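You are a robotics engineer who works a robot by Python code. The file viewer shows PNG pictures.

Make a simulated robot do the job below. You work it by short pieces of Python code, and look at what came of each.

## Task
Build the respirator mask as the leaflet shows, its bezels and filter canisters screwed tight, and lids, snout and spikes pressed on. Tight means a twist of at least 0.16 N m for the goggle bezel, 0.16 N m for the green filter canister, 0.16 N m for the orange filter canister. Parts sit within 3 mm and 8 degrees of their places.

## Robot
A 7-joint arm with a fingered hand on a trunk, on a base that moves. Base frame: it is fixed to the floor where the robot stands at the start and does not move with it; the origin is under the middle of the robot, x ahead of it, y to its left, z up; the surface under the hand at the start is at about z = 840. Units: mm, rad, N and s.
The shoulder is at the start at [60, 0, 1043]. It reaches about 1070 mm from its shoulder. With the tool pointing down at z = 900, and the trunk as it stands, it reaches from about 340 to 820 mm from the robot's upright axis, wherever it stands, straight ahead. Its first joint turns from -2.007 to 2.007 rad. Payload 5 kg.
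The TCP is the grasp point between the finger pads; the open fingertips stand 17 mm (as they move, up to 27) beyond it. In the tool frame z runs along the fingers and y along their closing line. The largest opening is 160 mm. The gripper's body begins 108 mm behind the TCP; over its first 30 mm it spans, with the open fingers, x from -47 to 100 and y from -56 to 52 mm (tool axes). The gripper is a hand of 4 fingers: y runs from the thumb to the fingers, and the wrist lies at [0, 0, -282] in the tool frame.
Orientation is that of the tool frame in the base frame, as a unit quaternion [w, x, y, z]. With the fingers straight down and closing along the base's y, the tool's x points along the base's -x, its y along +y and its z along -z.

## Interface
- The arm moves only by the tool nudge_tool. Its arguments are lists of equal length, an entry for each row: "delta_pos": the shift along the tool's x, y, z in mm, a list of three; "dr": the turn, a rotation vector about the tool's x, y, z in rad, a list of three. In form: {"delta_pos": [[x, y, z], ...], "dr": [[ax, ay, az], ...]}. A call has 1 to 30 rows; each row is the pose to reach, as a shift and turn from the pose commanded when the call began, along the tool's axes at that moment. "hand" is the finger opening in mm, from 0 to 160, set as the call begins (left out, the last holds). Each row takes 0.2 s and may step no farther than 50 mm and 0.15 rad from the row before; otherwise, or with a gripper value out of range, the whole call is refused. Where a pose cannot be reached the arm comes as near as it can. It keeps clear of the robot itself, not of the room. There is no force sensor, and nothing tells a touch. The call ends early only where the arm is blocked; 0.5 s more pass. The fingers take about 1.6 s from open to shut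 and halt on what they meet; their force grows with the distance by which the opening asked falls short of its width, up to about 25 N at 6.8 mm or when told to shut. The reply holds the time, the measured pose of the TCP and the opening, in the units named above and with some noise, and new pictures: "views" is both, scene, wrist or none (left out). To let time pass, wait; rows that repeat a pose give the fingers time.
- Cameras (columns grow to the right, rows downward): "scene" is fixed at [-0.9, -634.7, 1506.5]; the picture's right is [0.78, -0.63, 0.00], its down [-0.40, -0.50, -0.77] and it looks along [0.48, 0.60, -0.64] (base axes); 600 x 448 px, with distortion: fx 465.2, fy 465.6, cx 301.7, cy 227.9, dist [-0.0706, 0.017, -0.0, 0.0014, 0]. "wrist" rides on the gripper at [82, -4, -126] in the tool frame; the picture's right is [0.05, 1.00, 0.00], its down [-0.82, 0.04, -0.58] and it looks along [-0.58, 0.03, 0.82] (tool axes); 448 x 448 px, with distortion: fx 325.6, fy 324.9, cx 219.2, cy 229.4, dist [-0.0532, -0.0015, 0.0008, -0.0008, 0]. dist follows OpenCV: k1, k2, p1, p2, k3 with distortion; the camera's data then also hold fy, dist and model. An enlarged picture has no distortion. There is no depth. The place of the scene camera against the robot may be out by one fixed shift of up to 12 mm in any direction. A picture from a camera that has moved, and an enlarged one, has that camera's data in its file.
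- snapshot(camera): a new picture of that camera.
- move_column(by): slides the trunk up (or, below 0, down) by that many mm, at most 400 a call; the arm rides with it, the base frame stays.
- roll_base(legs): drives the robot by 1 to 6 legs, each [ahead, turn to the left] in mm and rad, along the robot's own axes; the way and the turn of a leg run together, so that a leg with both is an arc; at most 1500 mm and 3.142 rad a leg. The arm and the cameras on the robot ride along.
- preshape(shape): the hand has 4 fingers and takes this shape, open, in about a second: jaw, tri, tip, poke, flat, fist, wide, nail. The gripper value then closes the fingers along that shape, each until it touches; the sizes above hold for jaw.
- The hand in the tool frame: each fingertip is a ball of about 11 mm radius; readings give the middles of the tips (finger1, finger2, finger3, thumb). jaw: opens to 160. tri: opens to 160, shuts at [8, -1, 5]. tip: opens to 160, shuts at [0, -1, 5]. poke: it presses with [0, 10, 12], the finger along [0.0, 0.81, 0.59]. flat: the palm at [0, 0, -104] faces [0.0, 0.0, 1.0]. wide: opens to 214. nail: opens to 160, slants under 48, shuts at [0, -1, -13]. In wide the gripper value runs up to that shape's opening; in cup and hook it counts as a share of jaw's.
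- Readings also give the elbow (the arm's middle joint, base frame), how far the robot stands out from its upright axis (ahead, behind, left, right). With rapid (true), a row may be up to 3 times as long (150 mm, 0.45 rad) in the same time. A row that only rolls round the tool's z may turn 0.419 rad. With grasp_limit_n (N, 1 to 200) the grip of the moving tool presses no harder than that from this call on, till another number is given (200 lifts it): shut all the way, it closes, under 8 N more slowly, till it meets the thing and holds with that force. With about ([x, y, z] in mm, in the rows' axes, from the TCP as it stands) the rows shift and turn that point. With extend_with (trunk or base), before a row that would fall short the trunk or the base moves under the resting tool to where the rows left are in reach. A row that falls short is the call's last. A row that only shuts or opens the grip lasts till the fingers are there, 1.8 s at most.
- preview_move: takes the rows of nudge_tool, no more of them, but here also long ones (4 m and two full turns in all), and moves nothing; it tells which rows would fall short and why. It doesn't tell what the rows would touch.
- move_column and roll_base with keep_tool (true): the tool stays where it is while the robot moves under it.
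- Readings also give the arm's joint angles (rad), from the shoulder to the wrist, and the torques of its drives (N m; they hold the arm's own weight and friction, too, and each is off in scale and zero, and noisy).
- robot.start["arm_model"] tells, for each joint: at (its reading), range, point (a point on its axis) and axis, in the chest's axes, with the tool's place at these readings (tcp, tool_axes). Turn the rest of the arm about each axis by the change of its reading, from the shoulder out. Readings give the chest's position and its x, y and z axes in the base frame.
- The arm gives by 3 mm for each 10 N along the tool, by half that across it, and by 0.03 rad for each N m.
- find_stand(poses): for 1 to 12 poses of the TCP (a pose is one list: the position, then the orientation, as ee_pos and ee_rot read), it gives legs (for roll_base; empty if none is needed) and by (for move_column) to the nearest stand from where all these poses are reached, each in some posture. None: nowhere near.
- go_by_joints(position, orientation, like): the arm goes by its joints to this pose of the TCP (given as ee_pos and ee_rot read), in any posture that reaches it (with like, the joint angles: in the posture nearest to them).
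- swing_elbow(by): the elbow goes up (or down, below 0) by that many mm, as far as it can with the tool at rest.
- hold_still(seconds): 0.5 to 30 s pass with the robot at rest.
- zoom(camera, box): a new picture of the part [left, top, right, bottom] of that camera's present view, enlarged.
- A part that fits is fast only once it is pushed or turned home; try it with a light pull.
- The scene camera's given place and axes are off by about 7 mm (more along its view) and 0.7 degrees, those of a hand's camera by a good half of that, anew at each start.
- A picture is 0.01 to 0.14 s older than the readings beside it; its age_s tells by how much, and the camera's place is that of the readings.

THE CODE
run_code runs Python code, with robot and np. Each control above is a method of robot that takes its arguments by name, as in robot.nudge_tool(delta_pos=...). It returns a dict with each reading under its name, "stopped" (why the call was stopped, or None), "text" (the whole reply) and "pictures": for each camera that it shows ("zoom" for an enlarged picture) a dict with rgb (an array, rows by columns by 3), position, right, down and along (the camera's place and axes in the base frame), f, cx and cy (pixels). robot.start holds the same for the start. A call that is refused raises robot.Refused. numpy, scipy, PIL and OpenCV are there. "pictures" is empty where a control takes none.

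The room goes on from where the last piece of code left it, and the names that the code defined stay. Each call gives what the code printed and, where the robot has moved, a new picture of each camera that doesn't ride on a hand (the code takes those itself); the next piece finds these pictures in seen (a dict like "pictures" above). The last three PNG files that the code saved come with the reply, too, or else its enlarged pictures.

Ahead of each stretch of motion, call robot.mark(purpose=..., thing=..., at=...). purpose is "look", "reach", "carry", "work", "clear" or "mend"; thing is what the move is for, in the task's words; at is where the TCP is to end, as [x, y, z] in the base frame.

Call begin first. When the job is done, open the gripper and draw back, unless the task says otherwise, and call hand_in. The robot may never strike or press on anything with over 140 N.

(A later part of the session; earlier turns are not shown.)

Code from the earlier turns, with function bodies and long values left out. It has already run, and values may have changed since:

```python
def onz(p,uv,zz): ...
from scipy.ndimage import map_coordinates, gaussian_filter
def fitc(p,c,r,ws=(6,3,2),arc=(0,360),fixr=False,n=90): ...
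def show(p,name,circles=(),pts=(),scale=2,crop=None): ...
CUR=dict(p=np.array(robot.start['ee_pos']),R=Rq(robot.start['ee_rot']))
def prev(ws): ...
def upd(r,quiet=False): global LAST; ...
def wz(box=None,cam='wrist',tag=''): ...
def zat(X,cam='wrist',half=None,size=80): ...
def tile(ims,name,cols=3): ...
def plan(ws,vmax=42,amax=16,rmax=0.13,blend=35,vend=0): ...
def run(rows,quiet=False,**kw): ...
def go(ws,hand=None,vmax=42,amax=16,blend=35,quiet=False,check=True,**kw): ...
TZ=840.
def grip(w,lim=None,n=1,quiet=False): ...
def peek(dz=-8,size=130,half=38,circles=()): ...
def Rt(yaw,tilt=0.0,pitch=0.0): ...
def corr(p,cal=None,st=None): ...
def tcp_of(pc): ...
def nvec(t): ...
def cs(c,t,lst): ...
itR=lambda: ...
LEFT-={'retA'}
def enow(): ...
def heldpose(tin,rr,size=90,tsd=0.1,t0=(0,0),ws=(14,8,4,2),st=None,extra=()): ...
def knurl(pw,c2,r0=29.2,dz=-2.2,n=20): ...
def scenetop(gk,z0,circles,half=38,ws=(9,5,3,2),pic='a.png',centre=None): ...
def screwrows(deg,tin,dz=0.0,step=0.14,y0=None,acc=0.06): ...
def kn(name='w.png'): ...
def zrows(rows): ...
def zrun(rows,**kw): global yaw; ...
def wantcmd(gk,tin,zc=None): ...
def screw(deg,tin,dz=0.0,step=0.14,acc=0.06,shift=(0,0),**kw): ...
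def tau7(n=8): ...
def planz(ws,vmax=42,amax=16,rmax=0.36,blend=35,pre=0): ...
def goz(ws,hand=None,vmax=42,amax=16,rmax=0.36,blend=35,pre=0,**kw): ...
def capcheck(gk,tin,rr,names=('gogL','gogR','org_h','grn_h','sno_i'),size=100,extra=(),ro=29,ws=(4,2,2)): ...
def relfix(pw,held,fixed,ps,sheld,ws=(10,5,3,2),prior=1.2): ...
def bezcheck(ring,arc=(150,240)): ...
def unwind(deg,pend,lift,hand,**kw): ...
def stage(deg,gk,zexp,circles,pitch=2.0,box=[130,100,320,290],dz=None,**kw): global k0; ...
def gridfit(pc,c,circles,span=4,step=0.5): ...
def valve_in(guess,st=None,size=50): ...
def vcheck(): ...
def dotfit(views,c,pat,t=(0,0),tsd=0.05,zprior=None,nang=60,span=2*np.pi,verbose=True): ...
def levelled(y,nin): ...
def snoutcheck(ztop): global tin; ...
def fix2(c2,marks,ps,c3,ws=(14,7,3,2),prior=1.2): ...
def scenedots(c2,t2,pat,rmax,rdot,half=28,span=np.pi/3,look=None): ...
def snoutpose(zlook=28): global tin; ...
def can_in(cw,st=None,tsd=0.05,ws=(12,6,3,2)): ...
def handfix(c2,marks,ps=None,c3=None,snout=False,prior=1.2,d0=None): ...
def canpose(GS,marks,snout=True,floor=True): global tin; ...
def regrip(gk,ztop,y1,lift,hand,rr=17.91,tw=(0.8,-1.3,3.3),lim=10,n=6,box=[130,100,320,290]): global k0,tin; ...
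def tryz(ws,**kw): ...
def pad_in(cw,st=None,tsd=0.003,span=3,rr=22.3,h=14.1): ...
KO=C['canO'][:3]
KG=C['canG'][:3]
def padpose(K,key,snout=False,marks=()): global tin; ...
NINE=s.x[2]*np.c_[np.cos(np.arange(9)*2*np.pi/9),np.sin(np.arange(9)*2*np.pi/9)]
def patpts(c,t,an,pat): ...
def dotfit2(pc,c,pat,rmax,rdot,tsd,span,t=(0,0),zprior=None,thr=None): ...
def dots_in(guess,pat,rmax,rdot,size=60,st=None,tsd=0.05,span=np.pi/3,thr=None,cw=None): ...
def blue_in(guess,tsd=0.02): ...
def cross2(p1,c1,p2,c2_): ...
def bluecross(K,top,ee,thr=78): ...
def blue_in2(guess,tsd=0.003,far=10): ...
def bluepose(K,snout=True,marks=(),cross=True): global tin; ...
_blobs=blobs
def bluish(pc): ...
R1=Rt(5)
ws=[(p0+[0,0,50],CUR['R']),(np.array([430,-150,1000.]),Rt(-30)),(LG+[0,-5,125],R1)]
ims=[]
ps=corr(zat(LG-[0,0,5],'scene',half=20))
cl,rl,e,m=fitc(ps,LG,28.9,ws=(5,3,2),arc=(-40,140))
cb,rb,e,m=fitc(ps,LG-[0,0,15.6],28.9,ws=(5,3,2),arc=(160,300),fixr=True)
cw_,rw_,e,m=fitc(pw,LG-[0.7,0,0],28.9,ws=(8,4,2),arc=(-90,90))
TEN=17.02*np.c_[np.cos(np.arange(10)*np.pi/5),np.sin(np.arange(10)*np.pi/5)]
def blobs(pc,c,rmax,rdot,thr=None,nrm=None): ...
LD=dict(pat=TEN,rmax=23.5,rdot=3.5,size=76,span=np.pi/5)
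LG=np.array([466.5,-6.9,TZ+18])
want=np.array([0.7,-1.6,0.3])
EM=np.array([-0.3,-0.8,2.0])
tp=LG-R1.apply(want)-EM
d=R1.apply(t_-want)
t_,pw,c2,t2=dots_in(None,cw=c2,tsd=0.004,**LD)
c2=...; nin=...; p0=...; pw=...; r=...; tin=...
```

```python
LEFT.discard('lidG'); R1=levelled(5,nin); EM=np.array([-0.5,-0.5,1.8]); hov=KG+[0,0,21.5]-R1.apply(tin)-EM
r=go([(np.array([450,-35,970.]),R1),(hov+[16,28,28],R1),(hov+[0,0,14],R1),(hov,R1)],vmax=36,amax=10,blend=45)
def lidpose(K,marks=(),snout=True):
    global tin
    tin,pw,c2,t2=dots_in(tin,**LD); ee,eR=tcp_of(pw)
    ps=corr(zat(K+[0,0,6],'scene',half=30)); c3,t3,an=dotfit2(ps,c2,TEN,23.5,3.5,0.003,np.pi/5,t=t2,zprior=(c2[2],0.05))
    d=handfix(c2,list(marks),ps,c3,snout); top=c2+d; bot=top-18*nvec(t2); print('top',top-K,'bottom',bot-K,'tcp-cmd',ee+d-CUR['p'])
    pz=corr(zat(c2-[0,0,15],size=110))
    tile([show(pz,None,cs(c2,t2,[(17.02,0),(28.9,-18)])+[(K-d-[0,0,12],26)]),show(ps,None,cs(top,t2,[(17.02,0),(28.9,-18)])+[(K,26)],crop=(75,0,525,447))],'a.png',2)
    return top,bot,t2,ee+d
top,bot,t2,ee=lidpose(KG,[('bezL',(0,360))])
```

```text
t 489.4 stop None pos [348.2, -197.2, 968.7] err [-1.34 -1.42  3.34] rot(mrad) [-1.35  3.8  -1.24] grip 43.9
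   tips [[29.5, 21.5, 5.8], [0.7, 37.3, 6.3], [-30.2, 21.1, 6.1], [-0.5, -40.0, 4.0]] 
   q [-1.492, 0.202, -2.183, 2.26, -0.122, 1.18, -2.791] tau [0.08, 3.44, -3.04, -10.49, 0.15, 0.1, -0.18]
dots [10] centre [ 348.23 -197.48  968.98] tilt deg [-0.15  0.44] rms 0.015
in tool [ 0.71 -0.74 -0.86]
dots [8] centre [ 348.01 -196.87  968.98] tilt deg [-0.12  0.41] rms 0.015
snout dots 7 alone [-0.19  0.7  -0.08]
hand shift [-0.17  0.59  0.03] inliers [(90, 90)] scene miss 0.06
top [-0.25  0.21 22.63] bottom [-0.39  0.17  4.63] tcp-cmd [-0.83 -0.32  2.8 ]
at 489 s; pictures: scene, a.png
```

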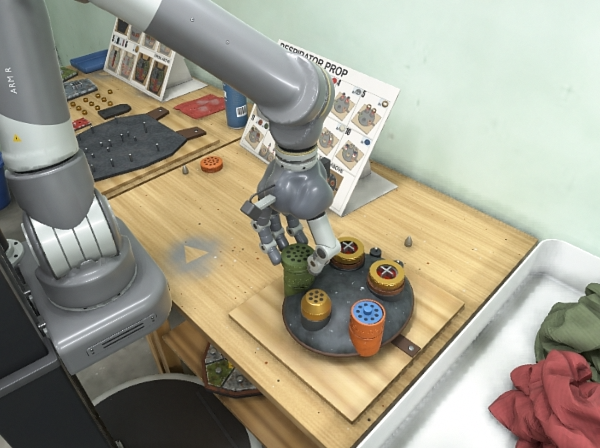

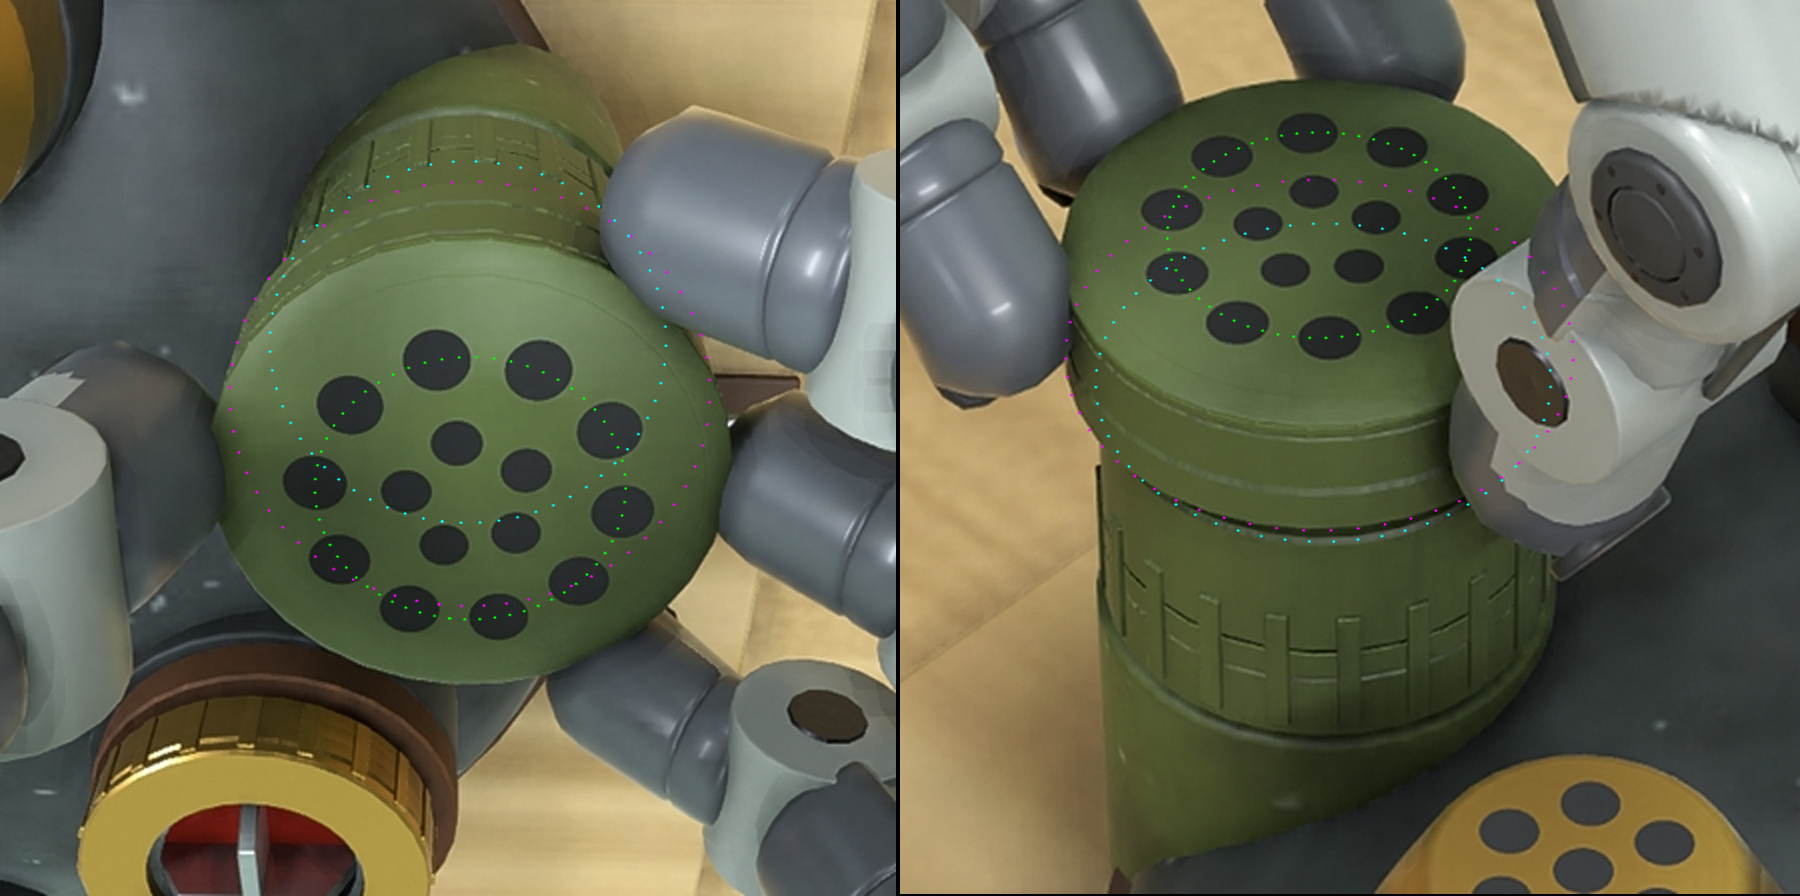

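```python
p0=CUR['p'].copy(); sh=np.array([0.35,-0.15,0])
r=run([(p0+sh+[0,0,-z_],R1) for z_ in (1.5,4,6.2,7.2)])
top,bot,t2,ee=lidpose(KG,[('bezL',(0,360))])
```

```text
t 490.4 stop None pos [348.7, -196.8, 961.4] err [-1.19 -0.87  3.24] rot(mrad) [-1.35  3.8  -1.24] grip 43.9
   tips [[29.5, 21.5, 5.8], [0.7, 37.3, 6.3], [-30.2, 21.1, 6.1], [-0.5, -40.0, 4.0]] 
   q [-1.484, 0.187, -2.168, 2.269, -0.124, 1.152, -2.768] tau [-0.54, 2.93, -2.97, -10.91, 0.14, 0.06, -0.29]
dots [10] centre [ 347.94 -197.27  961.54] tilt deg [-0.02  0.16] rms 0.013
in tool [ 0.76 -0.83 -0.88]
dots [8] centre [ 348.74 -196.63  961.54] tilt deg [-0.04  0.12] rms 0.011
snout dots 7 alone [0.54 0.4  0.37]
hand shift [0.58 0.31 0.36] inliers [(88, 90)] scene miss 0.03
top [ 0.21  0.15 15.51] bottom [ 0.16  0.14 -2.49] tcp-cmd [-0.68 -0.13  2.86]
at 490 s; pictures: scene, a.png
```

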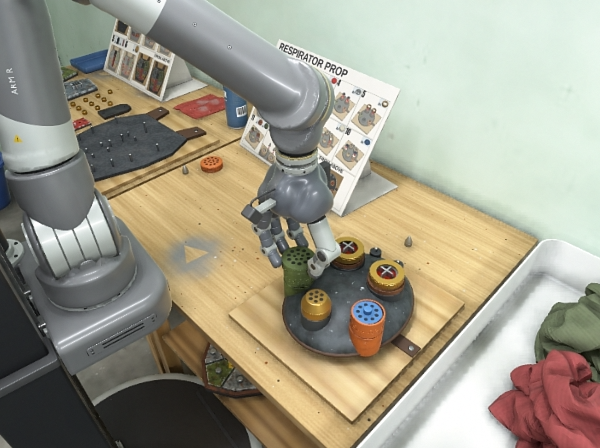

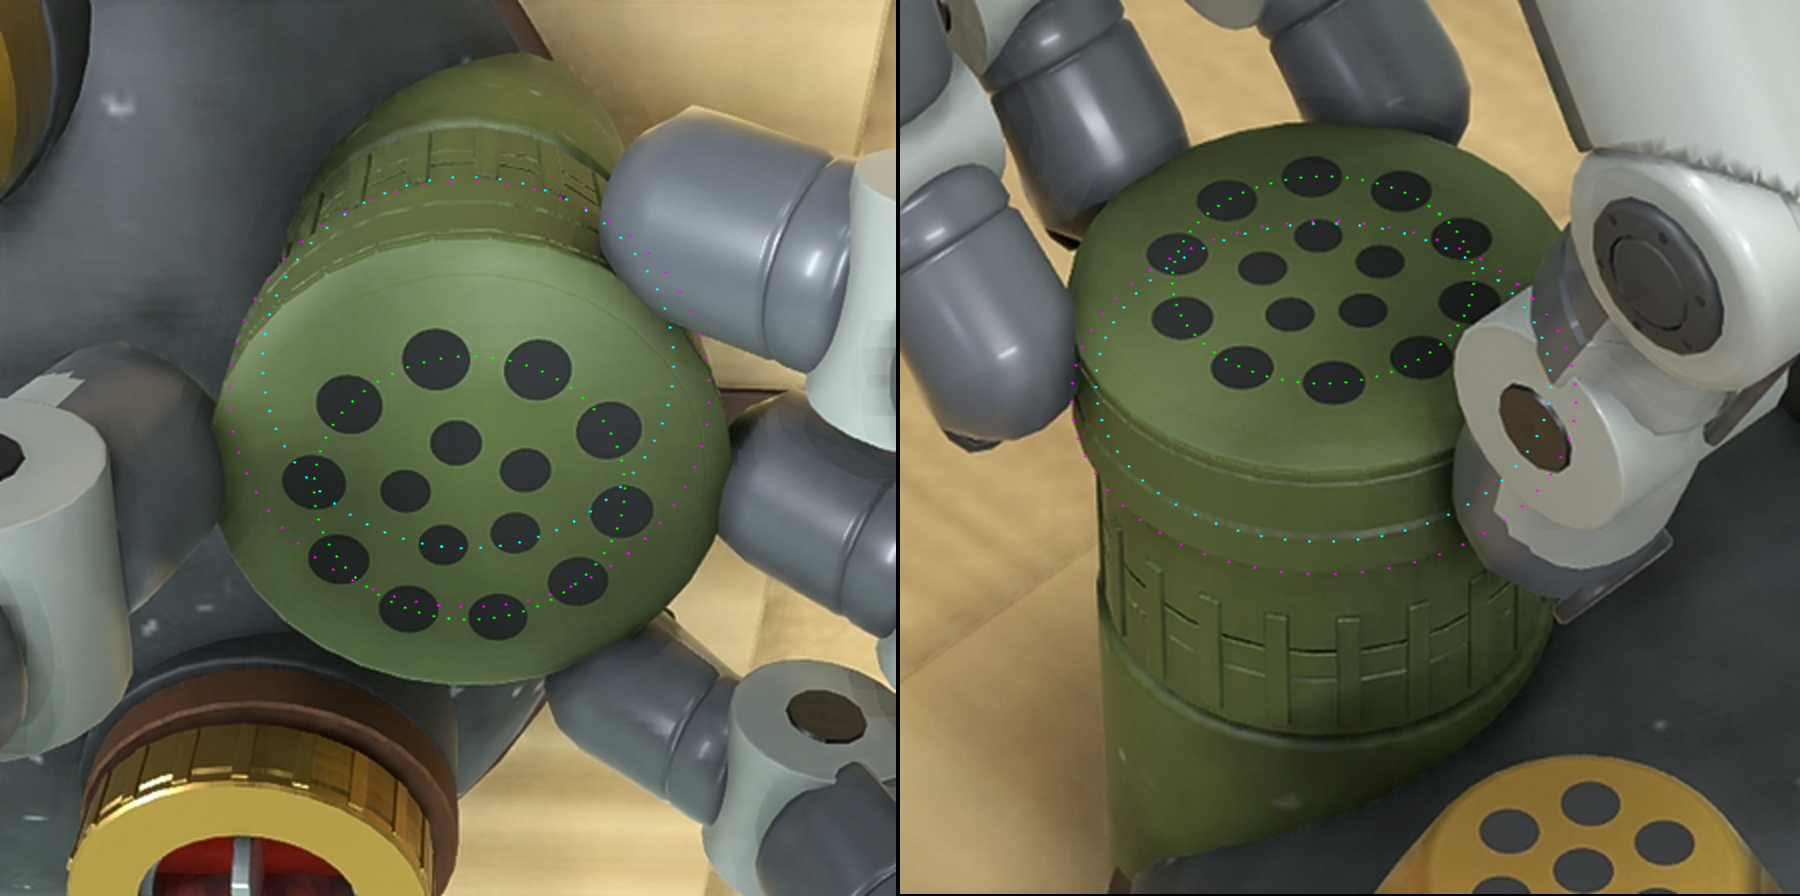

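```python
robot.mark(purpose='work',thing='green lid',at=[348,-197,957])
p0=CUR['p'].copy()
r=run([(p0+[0,0,-z_],R1) for z_ in (0.8,3,6,9,11,11.8)],hand=0,grasp_limit_n=22)
top,bot,t2,ee=lidpose(KG,[('bezL',(0,360))])
```

```text
t 492.0 stop None pos [348.6, -196.4, 956.6] err [-1.29 -0.47 10.24] rot(mrad) [-5.15 -0.37 -5.26] grip 42.6
   tips [[29.5, 20.2, 6.2], [0.7, 37.3, 6.3], [-30.2, 21.1, 6.1], [-0.5, -37.7, 4.3]] 
   q [-1.473, 0.171, -2.15, 2.276, -0.126, 1.127, -2.749] tau [-0.01, -0.25, -1.22, -4.73, 0.06, -0.28, -0.2]
dots [10] centre [ 348.34 -197.16  958.58] tilt deg [-0.11 -0.07] rms 0.014
in tool [ 0.87 -0.4  -2.77]
dots [8] centre [ 348.25 -197.02  958.58] tilt deg [-0.05  0.01] rms 0.022
snout dots 7 alone [-0.12  0.37 -0.13]
hand shift [ 0.04  0.14 -0.37] inliers [(87, 89)] scene miss 0.23
top [ 0.08  0.09 11.83] bottom [ 0.1   0.05 -6.17] tcp-cmd [-0.64 -0.62  9.1 ]
at 492 s; pictures: scene, a.png
```

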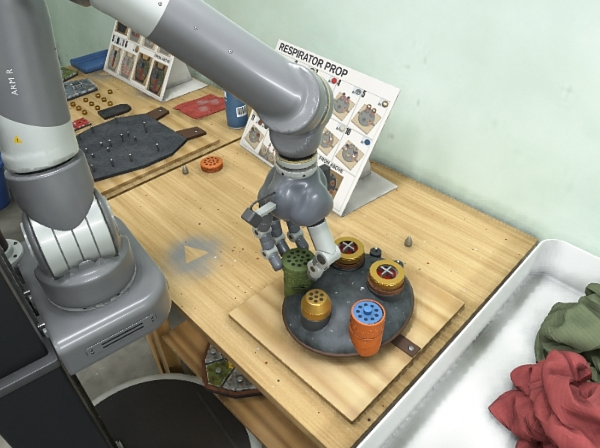

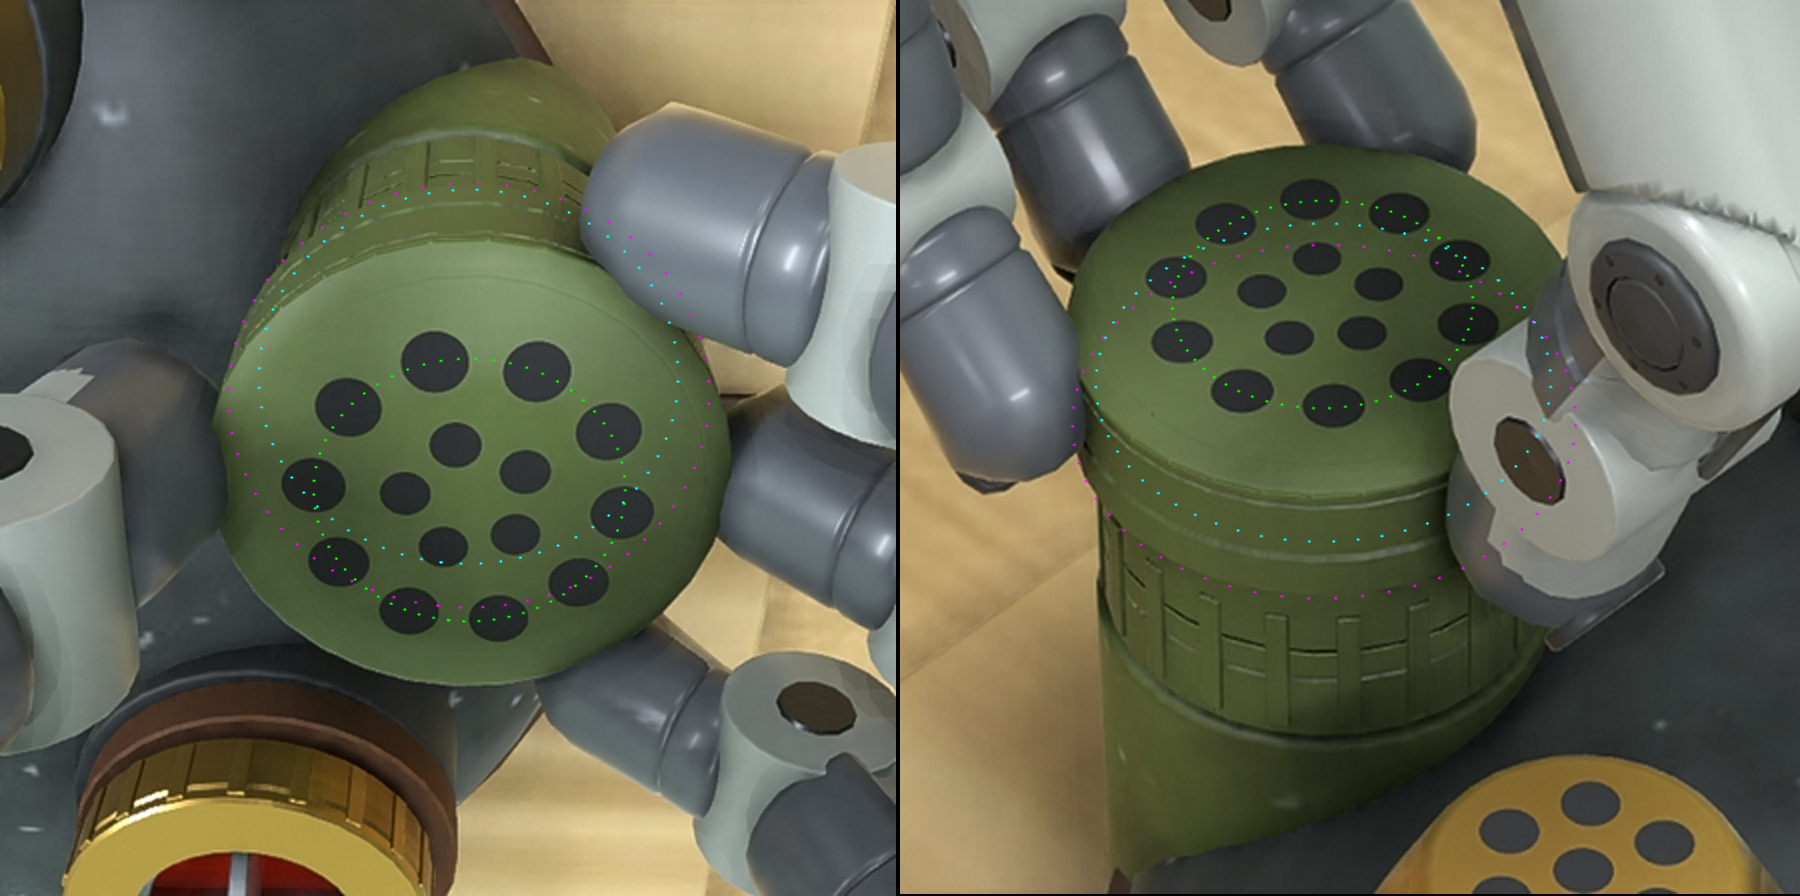

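```python
p0=CUR['p'].copy()
r=run([(p0+[0,0,z_],R1) for z_ in (3,6.5,9.2,10.2)])
top,bot,t2,ee=lidpose(KG,[('bezL',(0,360))])
```

```text
t 493.0 stop None pos [348.9, -196.5, 958.9] err [-0.99 -0.57  2.34] rot(mrad) [-1.26  1.8  -3.24] grip 41.9
   tips [[29.5, 20.2, 6.2], [0.4, 36.3, 6.3], [-30.2, 21.1, 6.1], [0.2, -39.0, 4.1]] 
   q [-1.508, 0.171, -2.183, 2.274, -0.133, 1.138, -2.749] tau [-0.9, 3.71, -1.95, -10.91, 0.62, 0.74, -0.19]
dots [10] centre [ 348.53 -196.99  958.82] tilt deg [-0.24 -0.15] rms 0.013
in tool [ 0.79 -0.56 -1.07]
dots [8] centre [ 348.25 -197.2   958.81] tilt deg [-0.13 -0.  ] rms 0.018
snout dots 7 alone [-0.24  0.13 -0.31]
hand shift [-0.02 -0.08 -0.65] inliers [(87, 90)] scene miss 0.31
top [ 0.2   0.04 11.78] bottom [ 0.25 -0.04 -6.22] tcp-cmd [-0.63 -0.52  0.55]
at 493 s; pictures: scene, a.png
```

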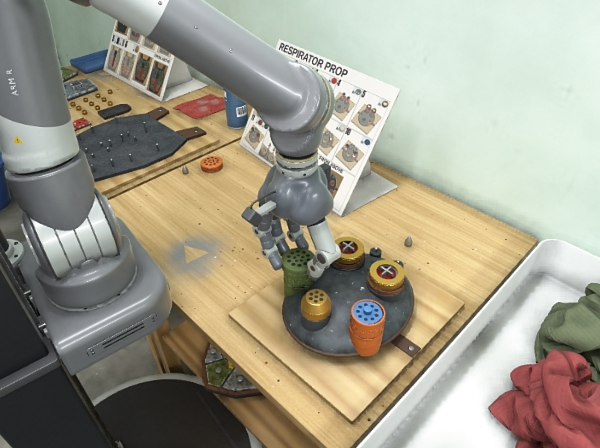

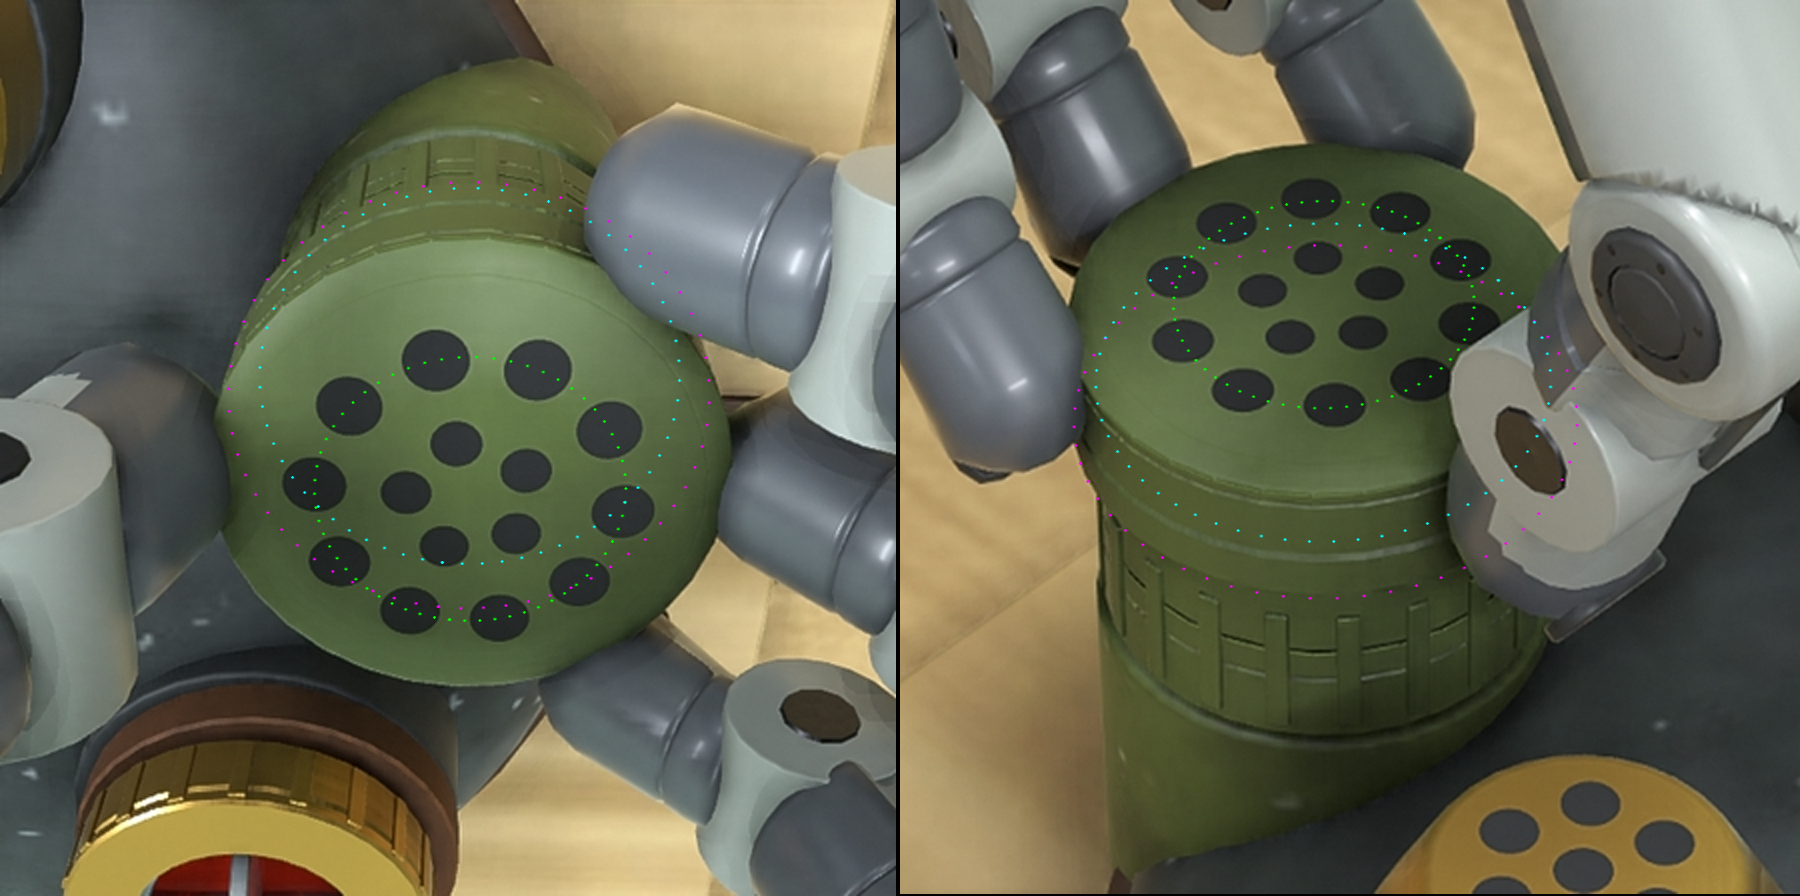

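```python
r=run([(CUR['p']+[0,0,1.9],R1)])
top,bot,t2,ee=lidpose(KG,[('bezL',(0,360))])
```

```text
t 493.3 stop None pos [349.0, -196.5, 959.1] err [-0.89 -0.57  0.64] rot(mrad) [ 0.57  5.89 -3.22] grip 41.8
   tips [[29.5, 20.2, 6.2], [0.6, 37.0, 5.9], [-30.2, 21.1, 6.1], [0.2, -39.0, 4.1]] 
   q [-1.508, 0.171, -2.183, 2.274, -0.133, 1.14, -2.749] tau [-0.78, 5.23, -2.19, -13.12, 0.69, 0.88, -0.33]
dots [10] centre [ 348.51 -196.97  958.93] tilt deg [-0.21 -0.1 ] rms 0.013
in tool [ 0.84 -0.51 -0.92]
dots [8] centre [ 348.19 -197.29  958.92] tilt deg [-0.13  0.03] rms 0.018
snout dots 7 alone [-0.2   0.09 -0.5 ]
hand shift [ 0.02 -0.08 -0.78] inliers [(87, 90)] scene miss 0.31
top [ 0.23  0.06 11.76] bottom [ 0.26 -0.   -6.24] tcp-cmd [-0.56 -0.54 -1.22]
at 493 s; pictures: scene, a.png
```

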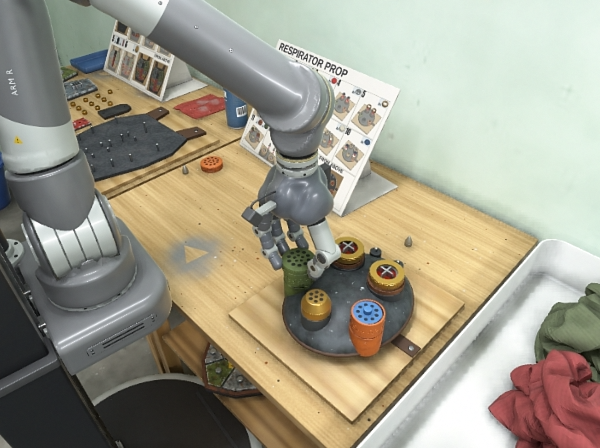

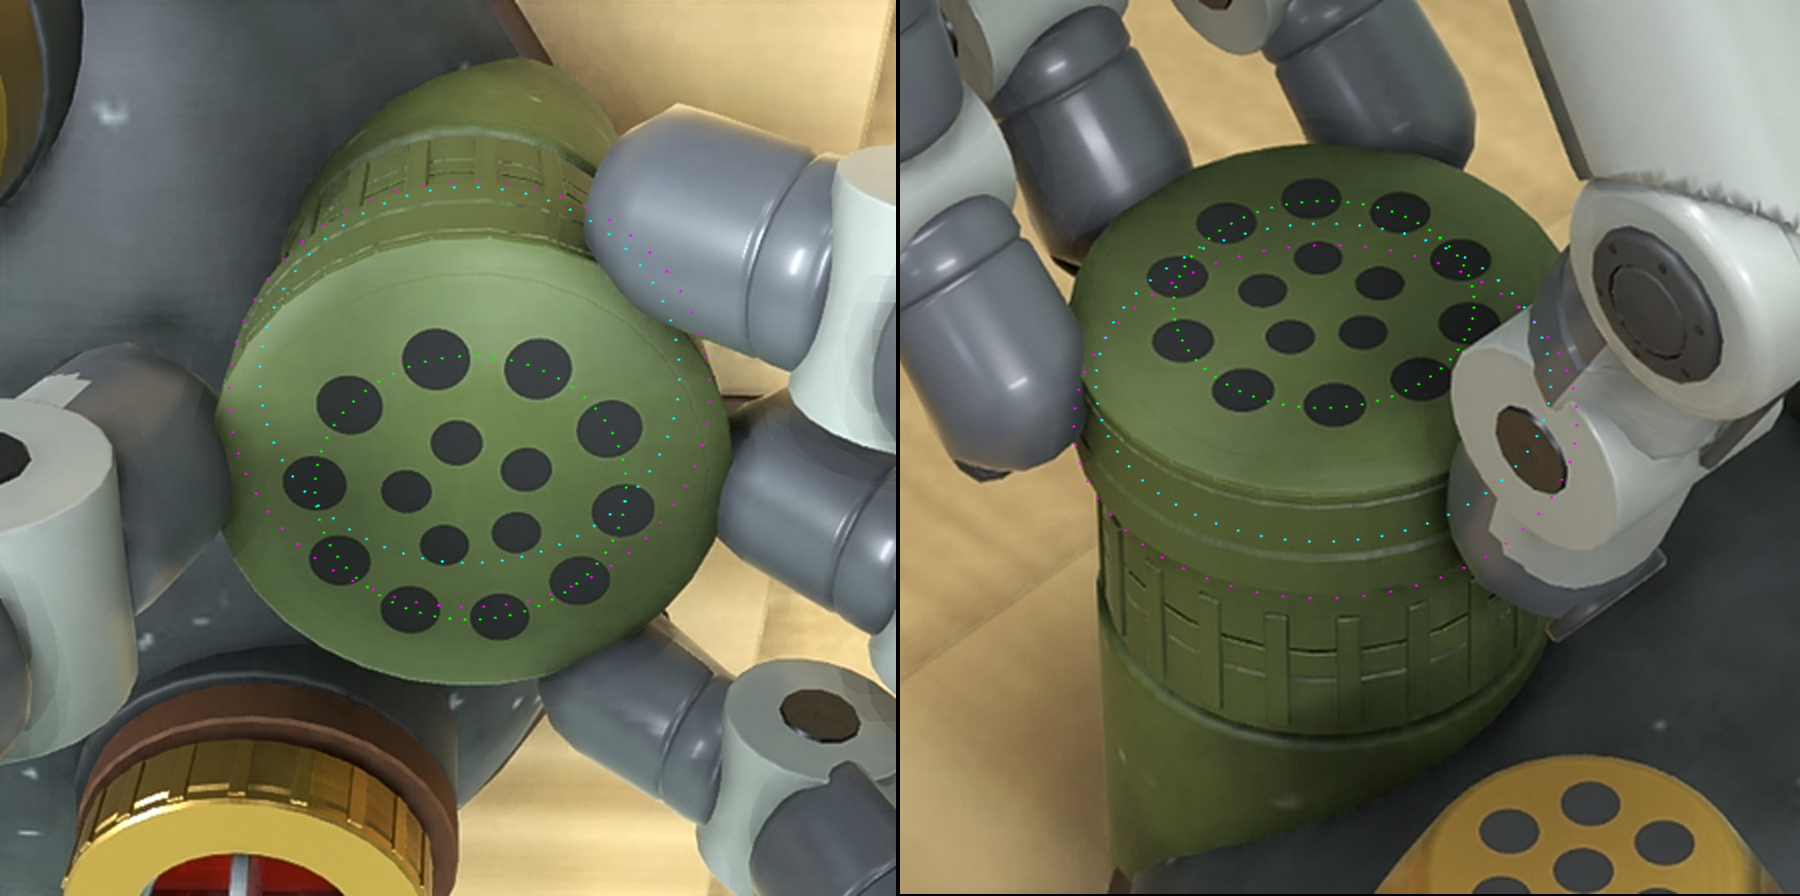

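```python
robot.mark(purpose='clear',thing='green lid',at=[350,-190,995])
p0=CUR['p'].copy(); r=run([(p0+[0,0,-2.5],R1),(p0+[0,0,-2.5],R1),(p0+[0,0,5],R1)],hand=76,grasp_limit_n=10)
LO=np.array([464.5,314.4,TZ+18]); R2=Rt(-75); want=np.array([0.7,-1.6,0.2]); EM=np.array([-0.8,-0.3,2.0]); tp=LO-R2.apply(want)-EM
ws=[(p0+[3,0,48],Rt(3)),(np.array([430,40,990.]),Rt(-35)),(tp+[0,-15,80],R2),(tp+[0,0,30],R2)]
print(prev(plan(ws,46,16)+[(tp,R2)])['text'])
pc=corr(wz(None,'scene')); show(pc,'a.png',[(LO,29),(LO-[0,0,18],66)],scale=4,crop=(120,90,300,230))
```

```text
t 494.4 stop None pos [347.7, -198.0, 966.5] err [-2.19 -2.07  3.04] rot(mrad) [-1.36  3.8   0.76] grip 77.2
   tips [[29.6, 45.1, 7.6], [0.1, 49.7, 7.7], [-30.0, 46.2, 7.3], [-0.2, -54.4, 3.7]] 
   q [-1.51, 0.194, -2.196, 2.264, -0.127, 1.168, -2.777] tau [0.24, 3.61, -2.49, -10.76, 0.01, 0.16, -0.1]
every row is in reach
fingertips at the last pose, as now bent (base frame): [[500.0, 355.0, 852.0], [512.0, 327.0, 852.0], [516.0, 297.0, 852.0], [412.0, 300.0, 856.0]]
at 494 s; pictures: scene, a.png
```

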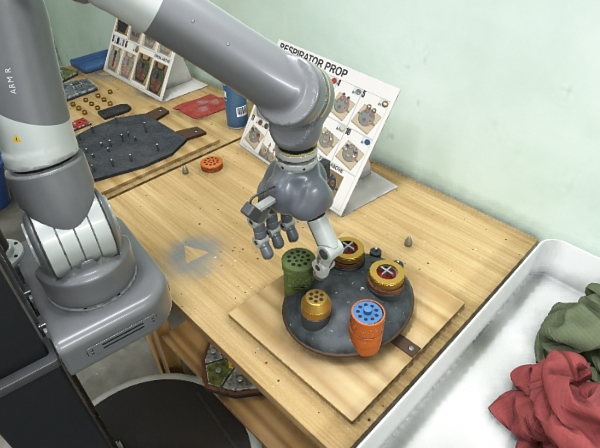

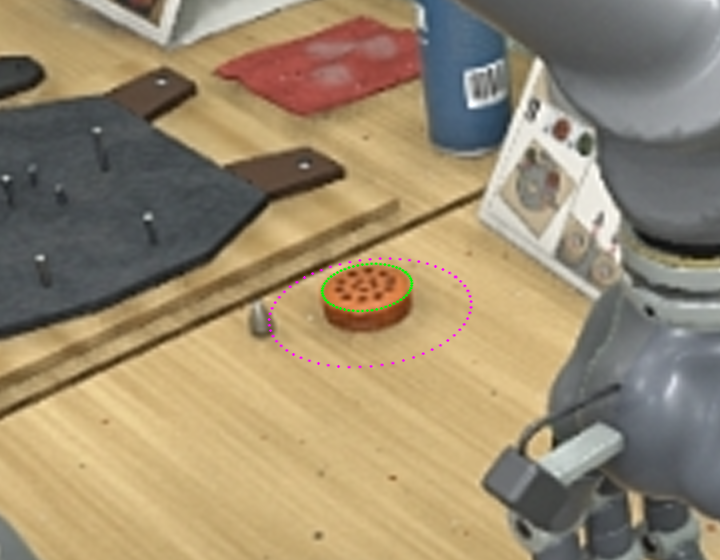

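```python
import inspect
robot.mark(purpose='reach',thing='orange lid',at=[float(x) for x in tp])
r=go(ws,vmax=46)
R1=R2; yaw=-75
t_,pw,c2,t2=dots_in(None,cw=LO,tsd=0.004,**LD)
print(t_,pw,t2)
```

```text
t 498.0 stop None pos [465.5, 312.2, 887.9] err [-1.53 -2.24  1.49] rot(mrad) [-4.76  3.65  2.  ] grip 76.2
   tips [[30.2, 47.4, 6.6], [-0.7, 49.1, 6.9], [-29.5, 48.4, 7.3], [0.6, -50.7, 3.9]] 
   q [-1.634, 1.293, -1.67, 1.868, 0.646, 1.932, -1.138] tau [-0.28, -20.26, -16.26, -2.93, 0.18, 0.04, -0.28]
dots [10] centre [462.26 315.91 857.8 ] tilt deg [0.03 0.04] rms 0.006
in tool [ 4.28 -0.54 29.62]
[ 4.28 -0.54 29.62] {'position': array([ 439.74,  384.38, 1008.52]), 'right': array([ 0.95,  0.31, -0.01]), 'down': array([ 0.26, -0.77,  0.58]), 'along': array([ 0.17, -0.55, -0.82]), 'f': 1015.4, 'cx': 221.1, 'cy': 370.9, 'age_s': 0.027, 'rgb': array([[[123, 106,  70],
        [122, 106,  69],
        [120, 104,  67],
        ...,
        [ 62,  52,  29],
        [ 62,  52,  29],
        [ 62,  53,  29]],

       [[122, 105,  71],
        [119, 102,  67],
        [119, 102,  67],
        ...,
        [ 64,  54,  30],
        [ 63,  52,  29],
        [ 63,  53,  30]],

       [[118, 100,  68],
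        [118, 100,  67],
        [116, 100,  65],
        ...,
        [ 66,  55,  32],
        [ 64,  53,  30],
        [ 64,  54,  31]],

       ...,

       [[197, 172, 118],
        [198, 173, 120],
        [200, 176, 122],
        ...,
        [207, 182, 128],
        [208, 184, 129],
        [206, 181, 128]],

       [[198, 172, 118],
        [200, 175, 121],
        [202, 178, 123],
        ...,
        [207, 182, 128],
        [207, 182, 128],
        [207, 182, 128]],

       [[198, 172, 117],
        [200, 175, 120],
        [200, 177, 121],
        ...,
        [208, 184, 129],
        [208, 185, 129],
        [207, 183, 126]]], shape=(448, 448, 3), dtype=uint8), 'cam': 'wrist', 'ee': array([465.5, 312.2, 887.9]), 'eR': Rotation.from_matrix(array([[-0.26,  0.97, -0.  ],
                            [ 0.97,  0.26, -0.  ],
                            [-0.  , -0.  , -1.  ]])), 'stop': 210, 'tag': '', 'cmd': array([467.03, 314.44, 886.41]), 'cR': Rotation.from_matrix(array([[-0.26,  0.97,  0.  ],
                            [ 0.97,  0.26,  0.  ],
                            [ 0.  ,  0.  , -1.  ]])), 'raw': {'position': array([ 439.7,  390.6, 1013. ]), 'right': array([ 0.95,  0.31, -0.  ]), 'down': array([ 0.25, -0.78,  0.58]), 'along': array([ 0.17, -0.55, -0.82]), 'f': 1015.4, 'cx': 221.1, 'cy': 370.9, 'age_s': 0.027, 'rgb': array([[[123, 106,  70],
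        [122, 106,  69],
        [120, 104,  67],
        ...,
        [ 62,  52,  29],
        [ 62,  52,  29],
        [ 62,  53,  29]],

       [[122, 105,  71],
        [119, 102,  67],
        [119, 102,  67],
        ...,
        [ 64,  54,  30],
        [ 63,  52,  29],
        [ 63,  53,  30]],

       [[118, 100,  68],
        [118, 100,  67],
        [116, 100,  65],
        ...,
        [ 66,  55,  32],
        [ 64,  53,  30],
        [ 64,  54,  31]],

       ...,

       [[197, 172, 118],
        [198, 173, 120],
        [200, 176, 122],
        ...,
        [207, 182, 128],
        [208, 184, 129],
        [206, 181, 128]],

       [[198, 172, 118],
        [200, 175, 121],
        [202, 178, 123],
        ...,
        [207, 182, 128],
        [207, 182, 128],
        [207, 182, 128]],

       [[198, 172, 117],
        [200, 175, 120],
        [200, 177, 121],
        ...,
        [208, 184, 129],
        [208, 185, 129],
        [207, 183, 126]]], shape=(448, 448, 3), dtype=uint8), 'cam': 'wrist', 'ee': array([465.5, 312.2, 887.9]), 'eR': Rotation.from_matrix(array([[-0.26,  0.97, -0.  ],
                            [ 0.97,  0.26, -0.  ],
                            [-0.  , -0.  , -1.  ]])), 'stop': 210, 'tag': '', 'cmd': array([467.03, 314.44, 886.41]), 'cR': Rotation.from_matrix(array([[-0.26,  0.97,  0.  ],
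                            [ 0.97,  0.26,  0.  ],
                            [ 0.  ,  0.  , -1.  ]]))}} [0. 0.]
at 498 s; pictures: scene, 1776_zoom.png
```

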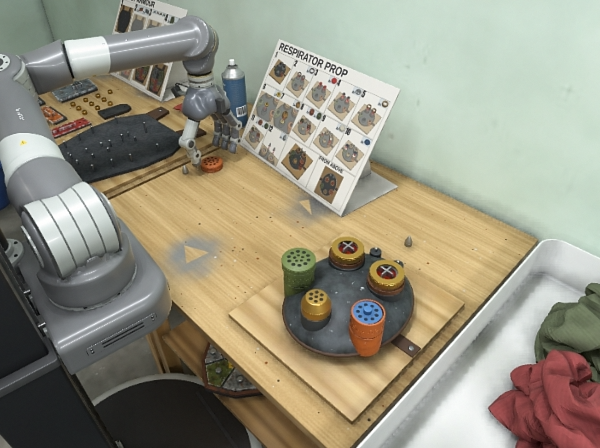

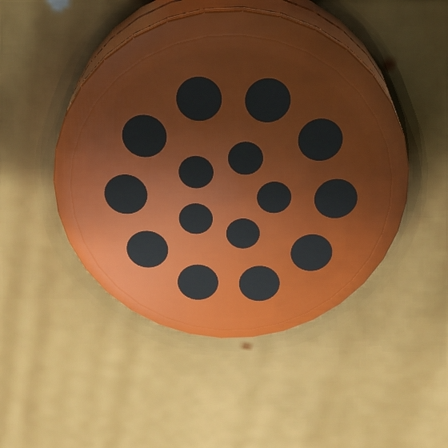

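```python
d=R1.apply(t_-want); d[:2]*=0.75
print(d)
tp=CUR['p']+d
robot.mark(purpose='reach',thing='orange lid',at=[float(x) for x in tp])
r=go([(tp,R1)],vmax=20)
t_,pw,c2,t2=dots_in(np.array(want),tsd=0.004,**LD)
```

```text
[  0.07   2.8  -29.42]
t 498.8 stop None pos [463.4, 315.6, 860.2] err [-3.7  -1.64  3.21] rot(mrad) [-3.54  5.24  2.  ] grip 76.2
   tips [[30.2, 47.4, 6.6], [-0.7, 49.1, 6.9], [-29.5, 48.4, 7.3], [0.6, -50.7, 3.9]] 
   q [-1.639, 1.335, -1.637, 1.887, 0.714, 1.899, -1.127] tau [-0.51, -20.82, -16.31, -2.59, 0.22, 0.13, -0.29]
dots [10] centre [463.65 315.37 857.78] tilt deg [-0.09  0.09] rms 0.007
in tool [-0.03  0.18  1.44]
at 499 s; pictures: scene, 1782_zoom.png
```

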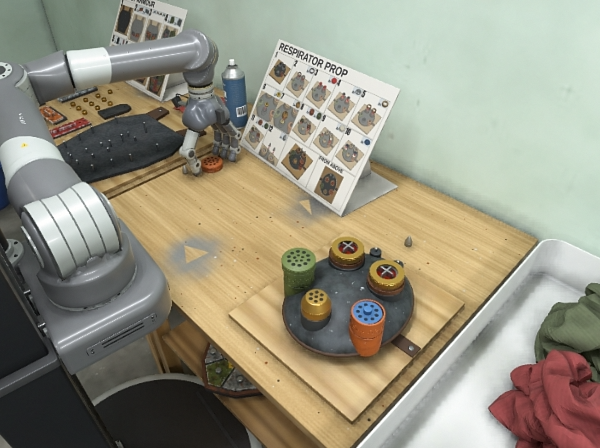

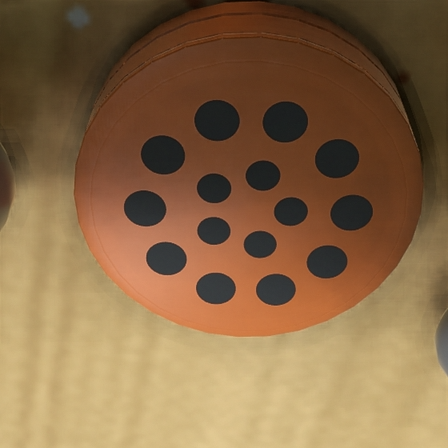

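```python
robot.mark(purpose='reach',thing='orange lid',at=[float(x) for x in CUR['p']])
r=grip(0,10,n=9)
p0=CUR['p'].copy()
robot.mark(purpose='carry',thing='orange lid',at=[float(x) for x in p0+[0,0,30]])
r=run([(p0+[0,0,h],R1) for h in (3,9,19,30)])
tin,pw,c2,t2=dots_in(t_,**LD)
ee,eR=tcp_of(pw); nin=eR.inv().apply(nvec(t2)); print(tin,nin)
```

```text
t 501.7 stop None pos [463.4, 315.7, 860.2] err [-3.7  -1.54  3.21] rot(mrad) [-3.17  2.43  2.  ] grip 43.6
   tips [[29.8, 19.7, 7.0], [-0.8, 36.5, 6.3], [-29.1, 22.4, 6.3], [0.3, -40.1, 4.4]] 
   q [-1.641, 1.337, -1.637, 1.887, 0.716, 1.899, -1.127] tau [0.46, -19.58, -16.0, -2.94, 0.16, 0.23, -0.19]
t 502.9 stop None pos [464.1, 316.5, 890.9] err [-3.   -0.74  3.91] rot(mrad) [-1.59  1.22  2.  ] grip 43.6
   tips [[29.8, 19.7, 7.0], [-0.8, 36.5, 6.3], [-29.1, 22.4, 6.3], [0.3, -40.1, 4.4]] 
   q [-1.642, 1.288, -1.672, 1.864, 0.644, 1.93, -1.127] tau [0.97, -20.2, -15.76, -3.98, 0.07, 0.27, -0.11]
dots [10] centre [461.66 315.21 889.67] tilt deg [-0.64 -0.06] rms 0.008
in tool [ 0.14 -1.46  0.82]
[ 0.14 -1.46  0.82] [ 0.01  0.   -1.  ]
at 503 s; pictures: scene, 1788_zoom.png
```

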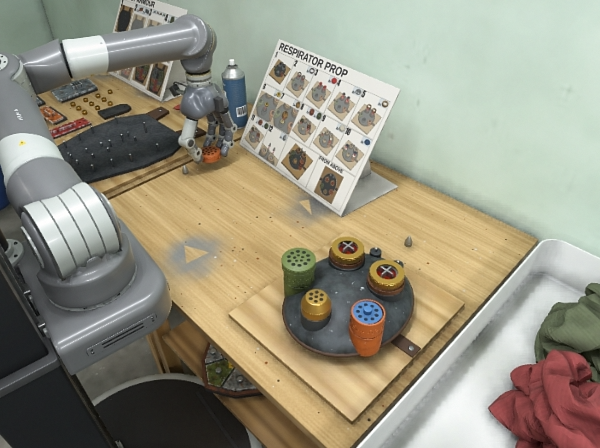

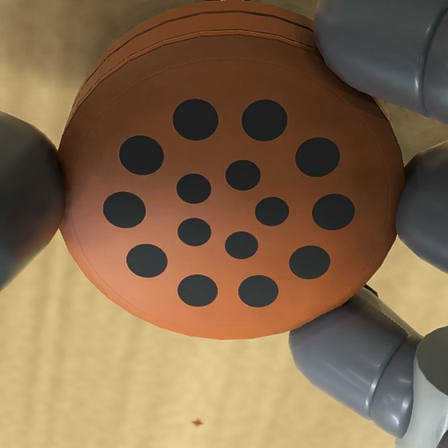

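```python
EM=np.array([-1.9,-1.3,2.0])
R2=levelled(-120,nin)
tp=KO+[0,0,21.5]-R2.apply(tin)-EM
p0=CUR['p'].copy()
ws=[(np.array([455,270,950.]),Rt(-79)),(np.array([425,0,1000.]),Rt(-98)),(np.array([tp[0]+3,tp[1]+25,1003.]),R2),(tp+[0,0,18],R2),(tp,R2)]
rows=plan(ws,42,16)
print(len(rows),prev(rows)['text'])
robot.mark(purpose='carry',thing='orange lid',at=[float(x) for x in tp])
r=go(ws,vmax=42)
R1=R2; yaw=-120
top,bot,t2,eet=lidpose(KO,[('bezR',(150,300))])
```

```text
20 every row is in reach
fingertips at the last pose, as now bent (base frame): [[399.0, -330.0, 962.0], [398.0, -364.0, 963.0], [371.0, -383.0, 963.0], [332.0, -326.0, 965.0]]
t 507.4 stop None pos [369.1, -348.3, 969.8] err [ 1.26 -2.6   3.18] rot(mrad) [4.2  4.39 4.51] grip 43.5
   tips [[29.9, 18.9, 6.6], [-0.8, 36.5, 6.3], [-29.1, 22.4, 6.3], [-0.7, -41.2, 4.0]] 
   q [-0.279, 0.735, -1.55, 1.923, 0.311, 1.56, -1.459] tau [-1.02, -13.26, -11.12, -8.56, 0.15, 0.11, -0.19]
dots [10] centre [ 366.71 -346.96  968.18] tilt deg [ 0.62 -1.61] rms 0.013
in tool [-0.03 -1.77  0.69]
dots [10] centre [ 366.69 -346.53  968.18] tilt deg [ 0.67 -1.71] rms 0.012
snout dots 8 alone [-0.42  0.26 -0.09]
hand shift [-0.23  0.21  0.28] inliers [(36, 36)] scene miss 0.05
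top [ 1.73 -0.6  22.17] bottom [ 2.24 -0.41  4.17] tcp-cmd [ 0.2  -1.91  2.53]
at 507 s; pictures: scene, a.png
```

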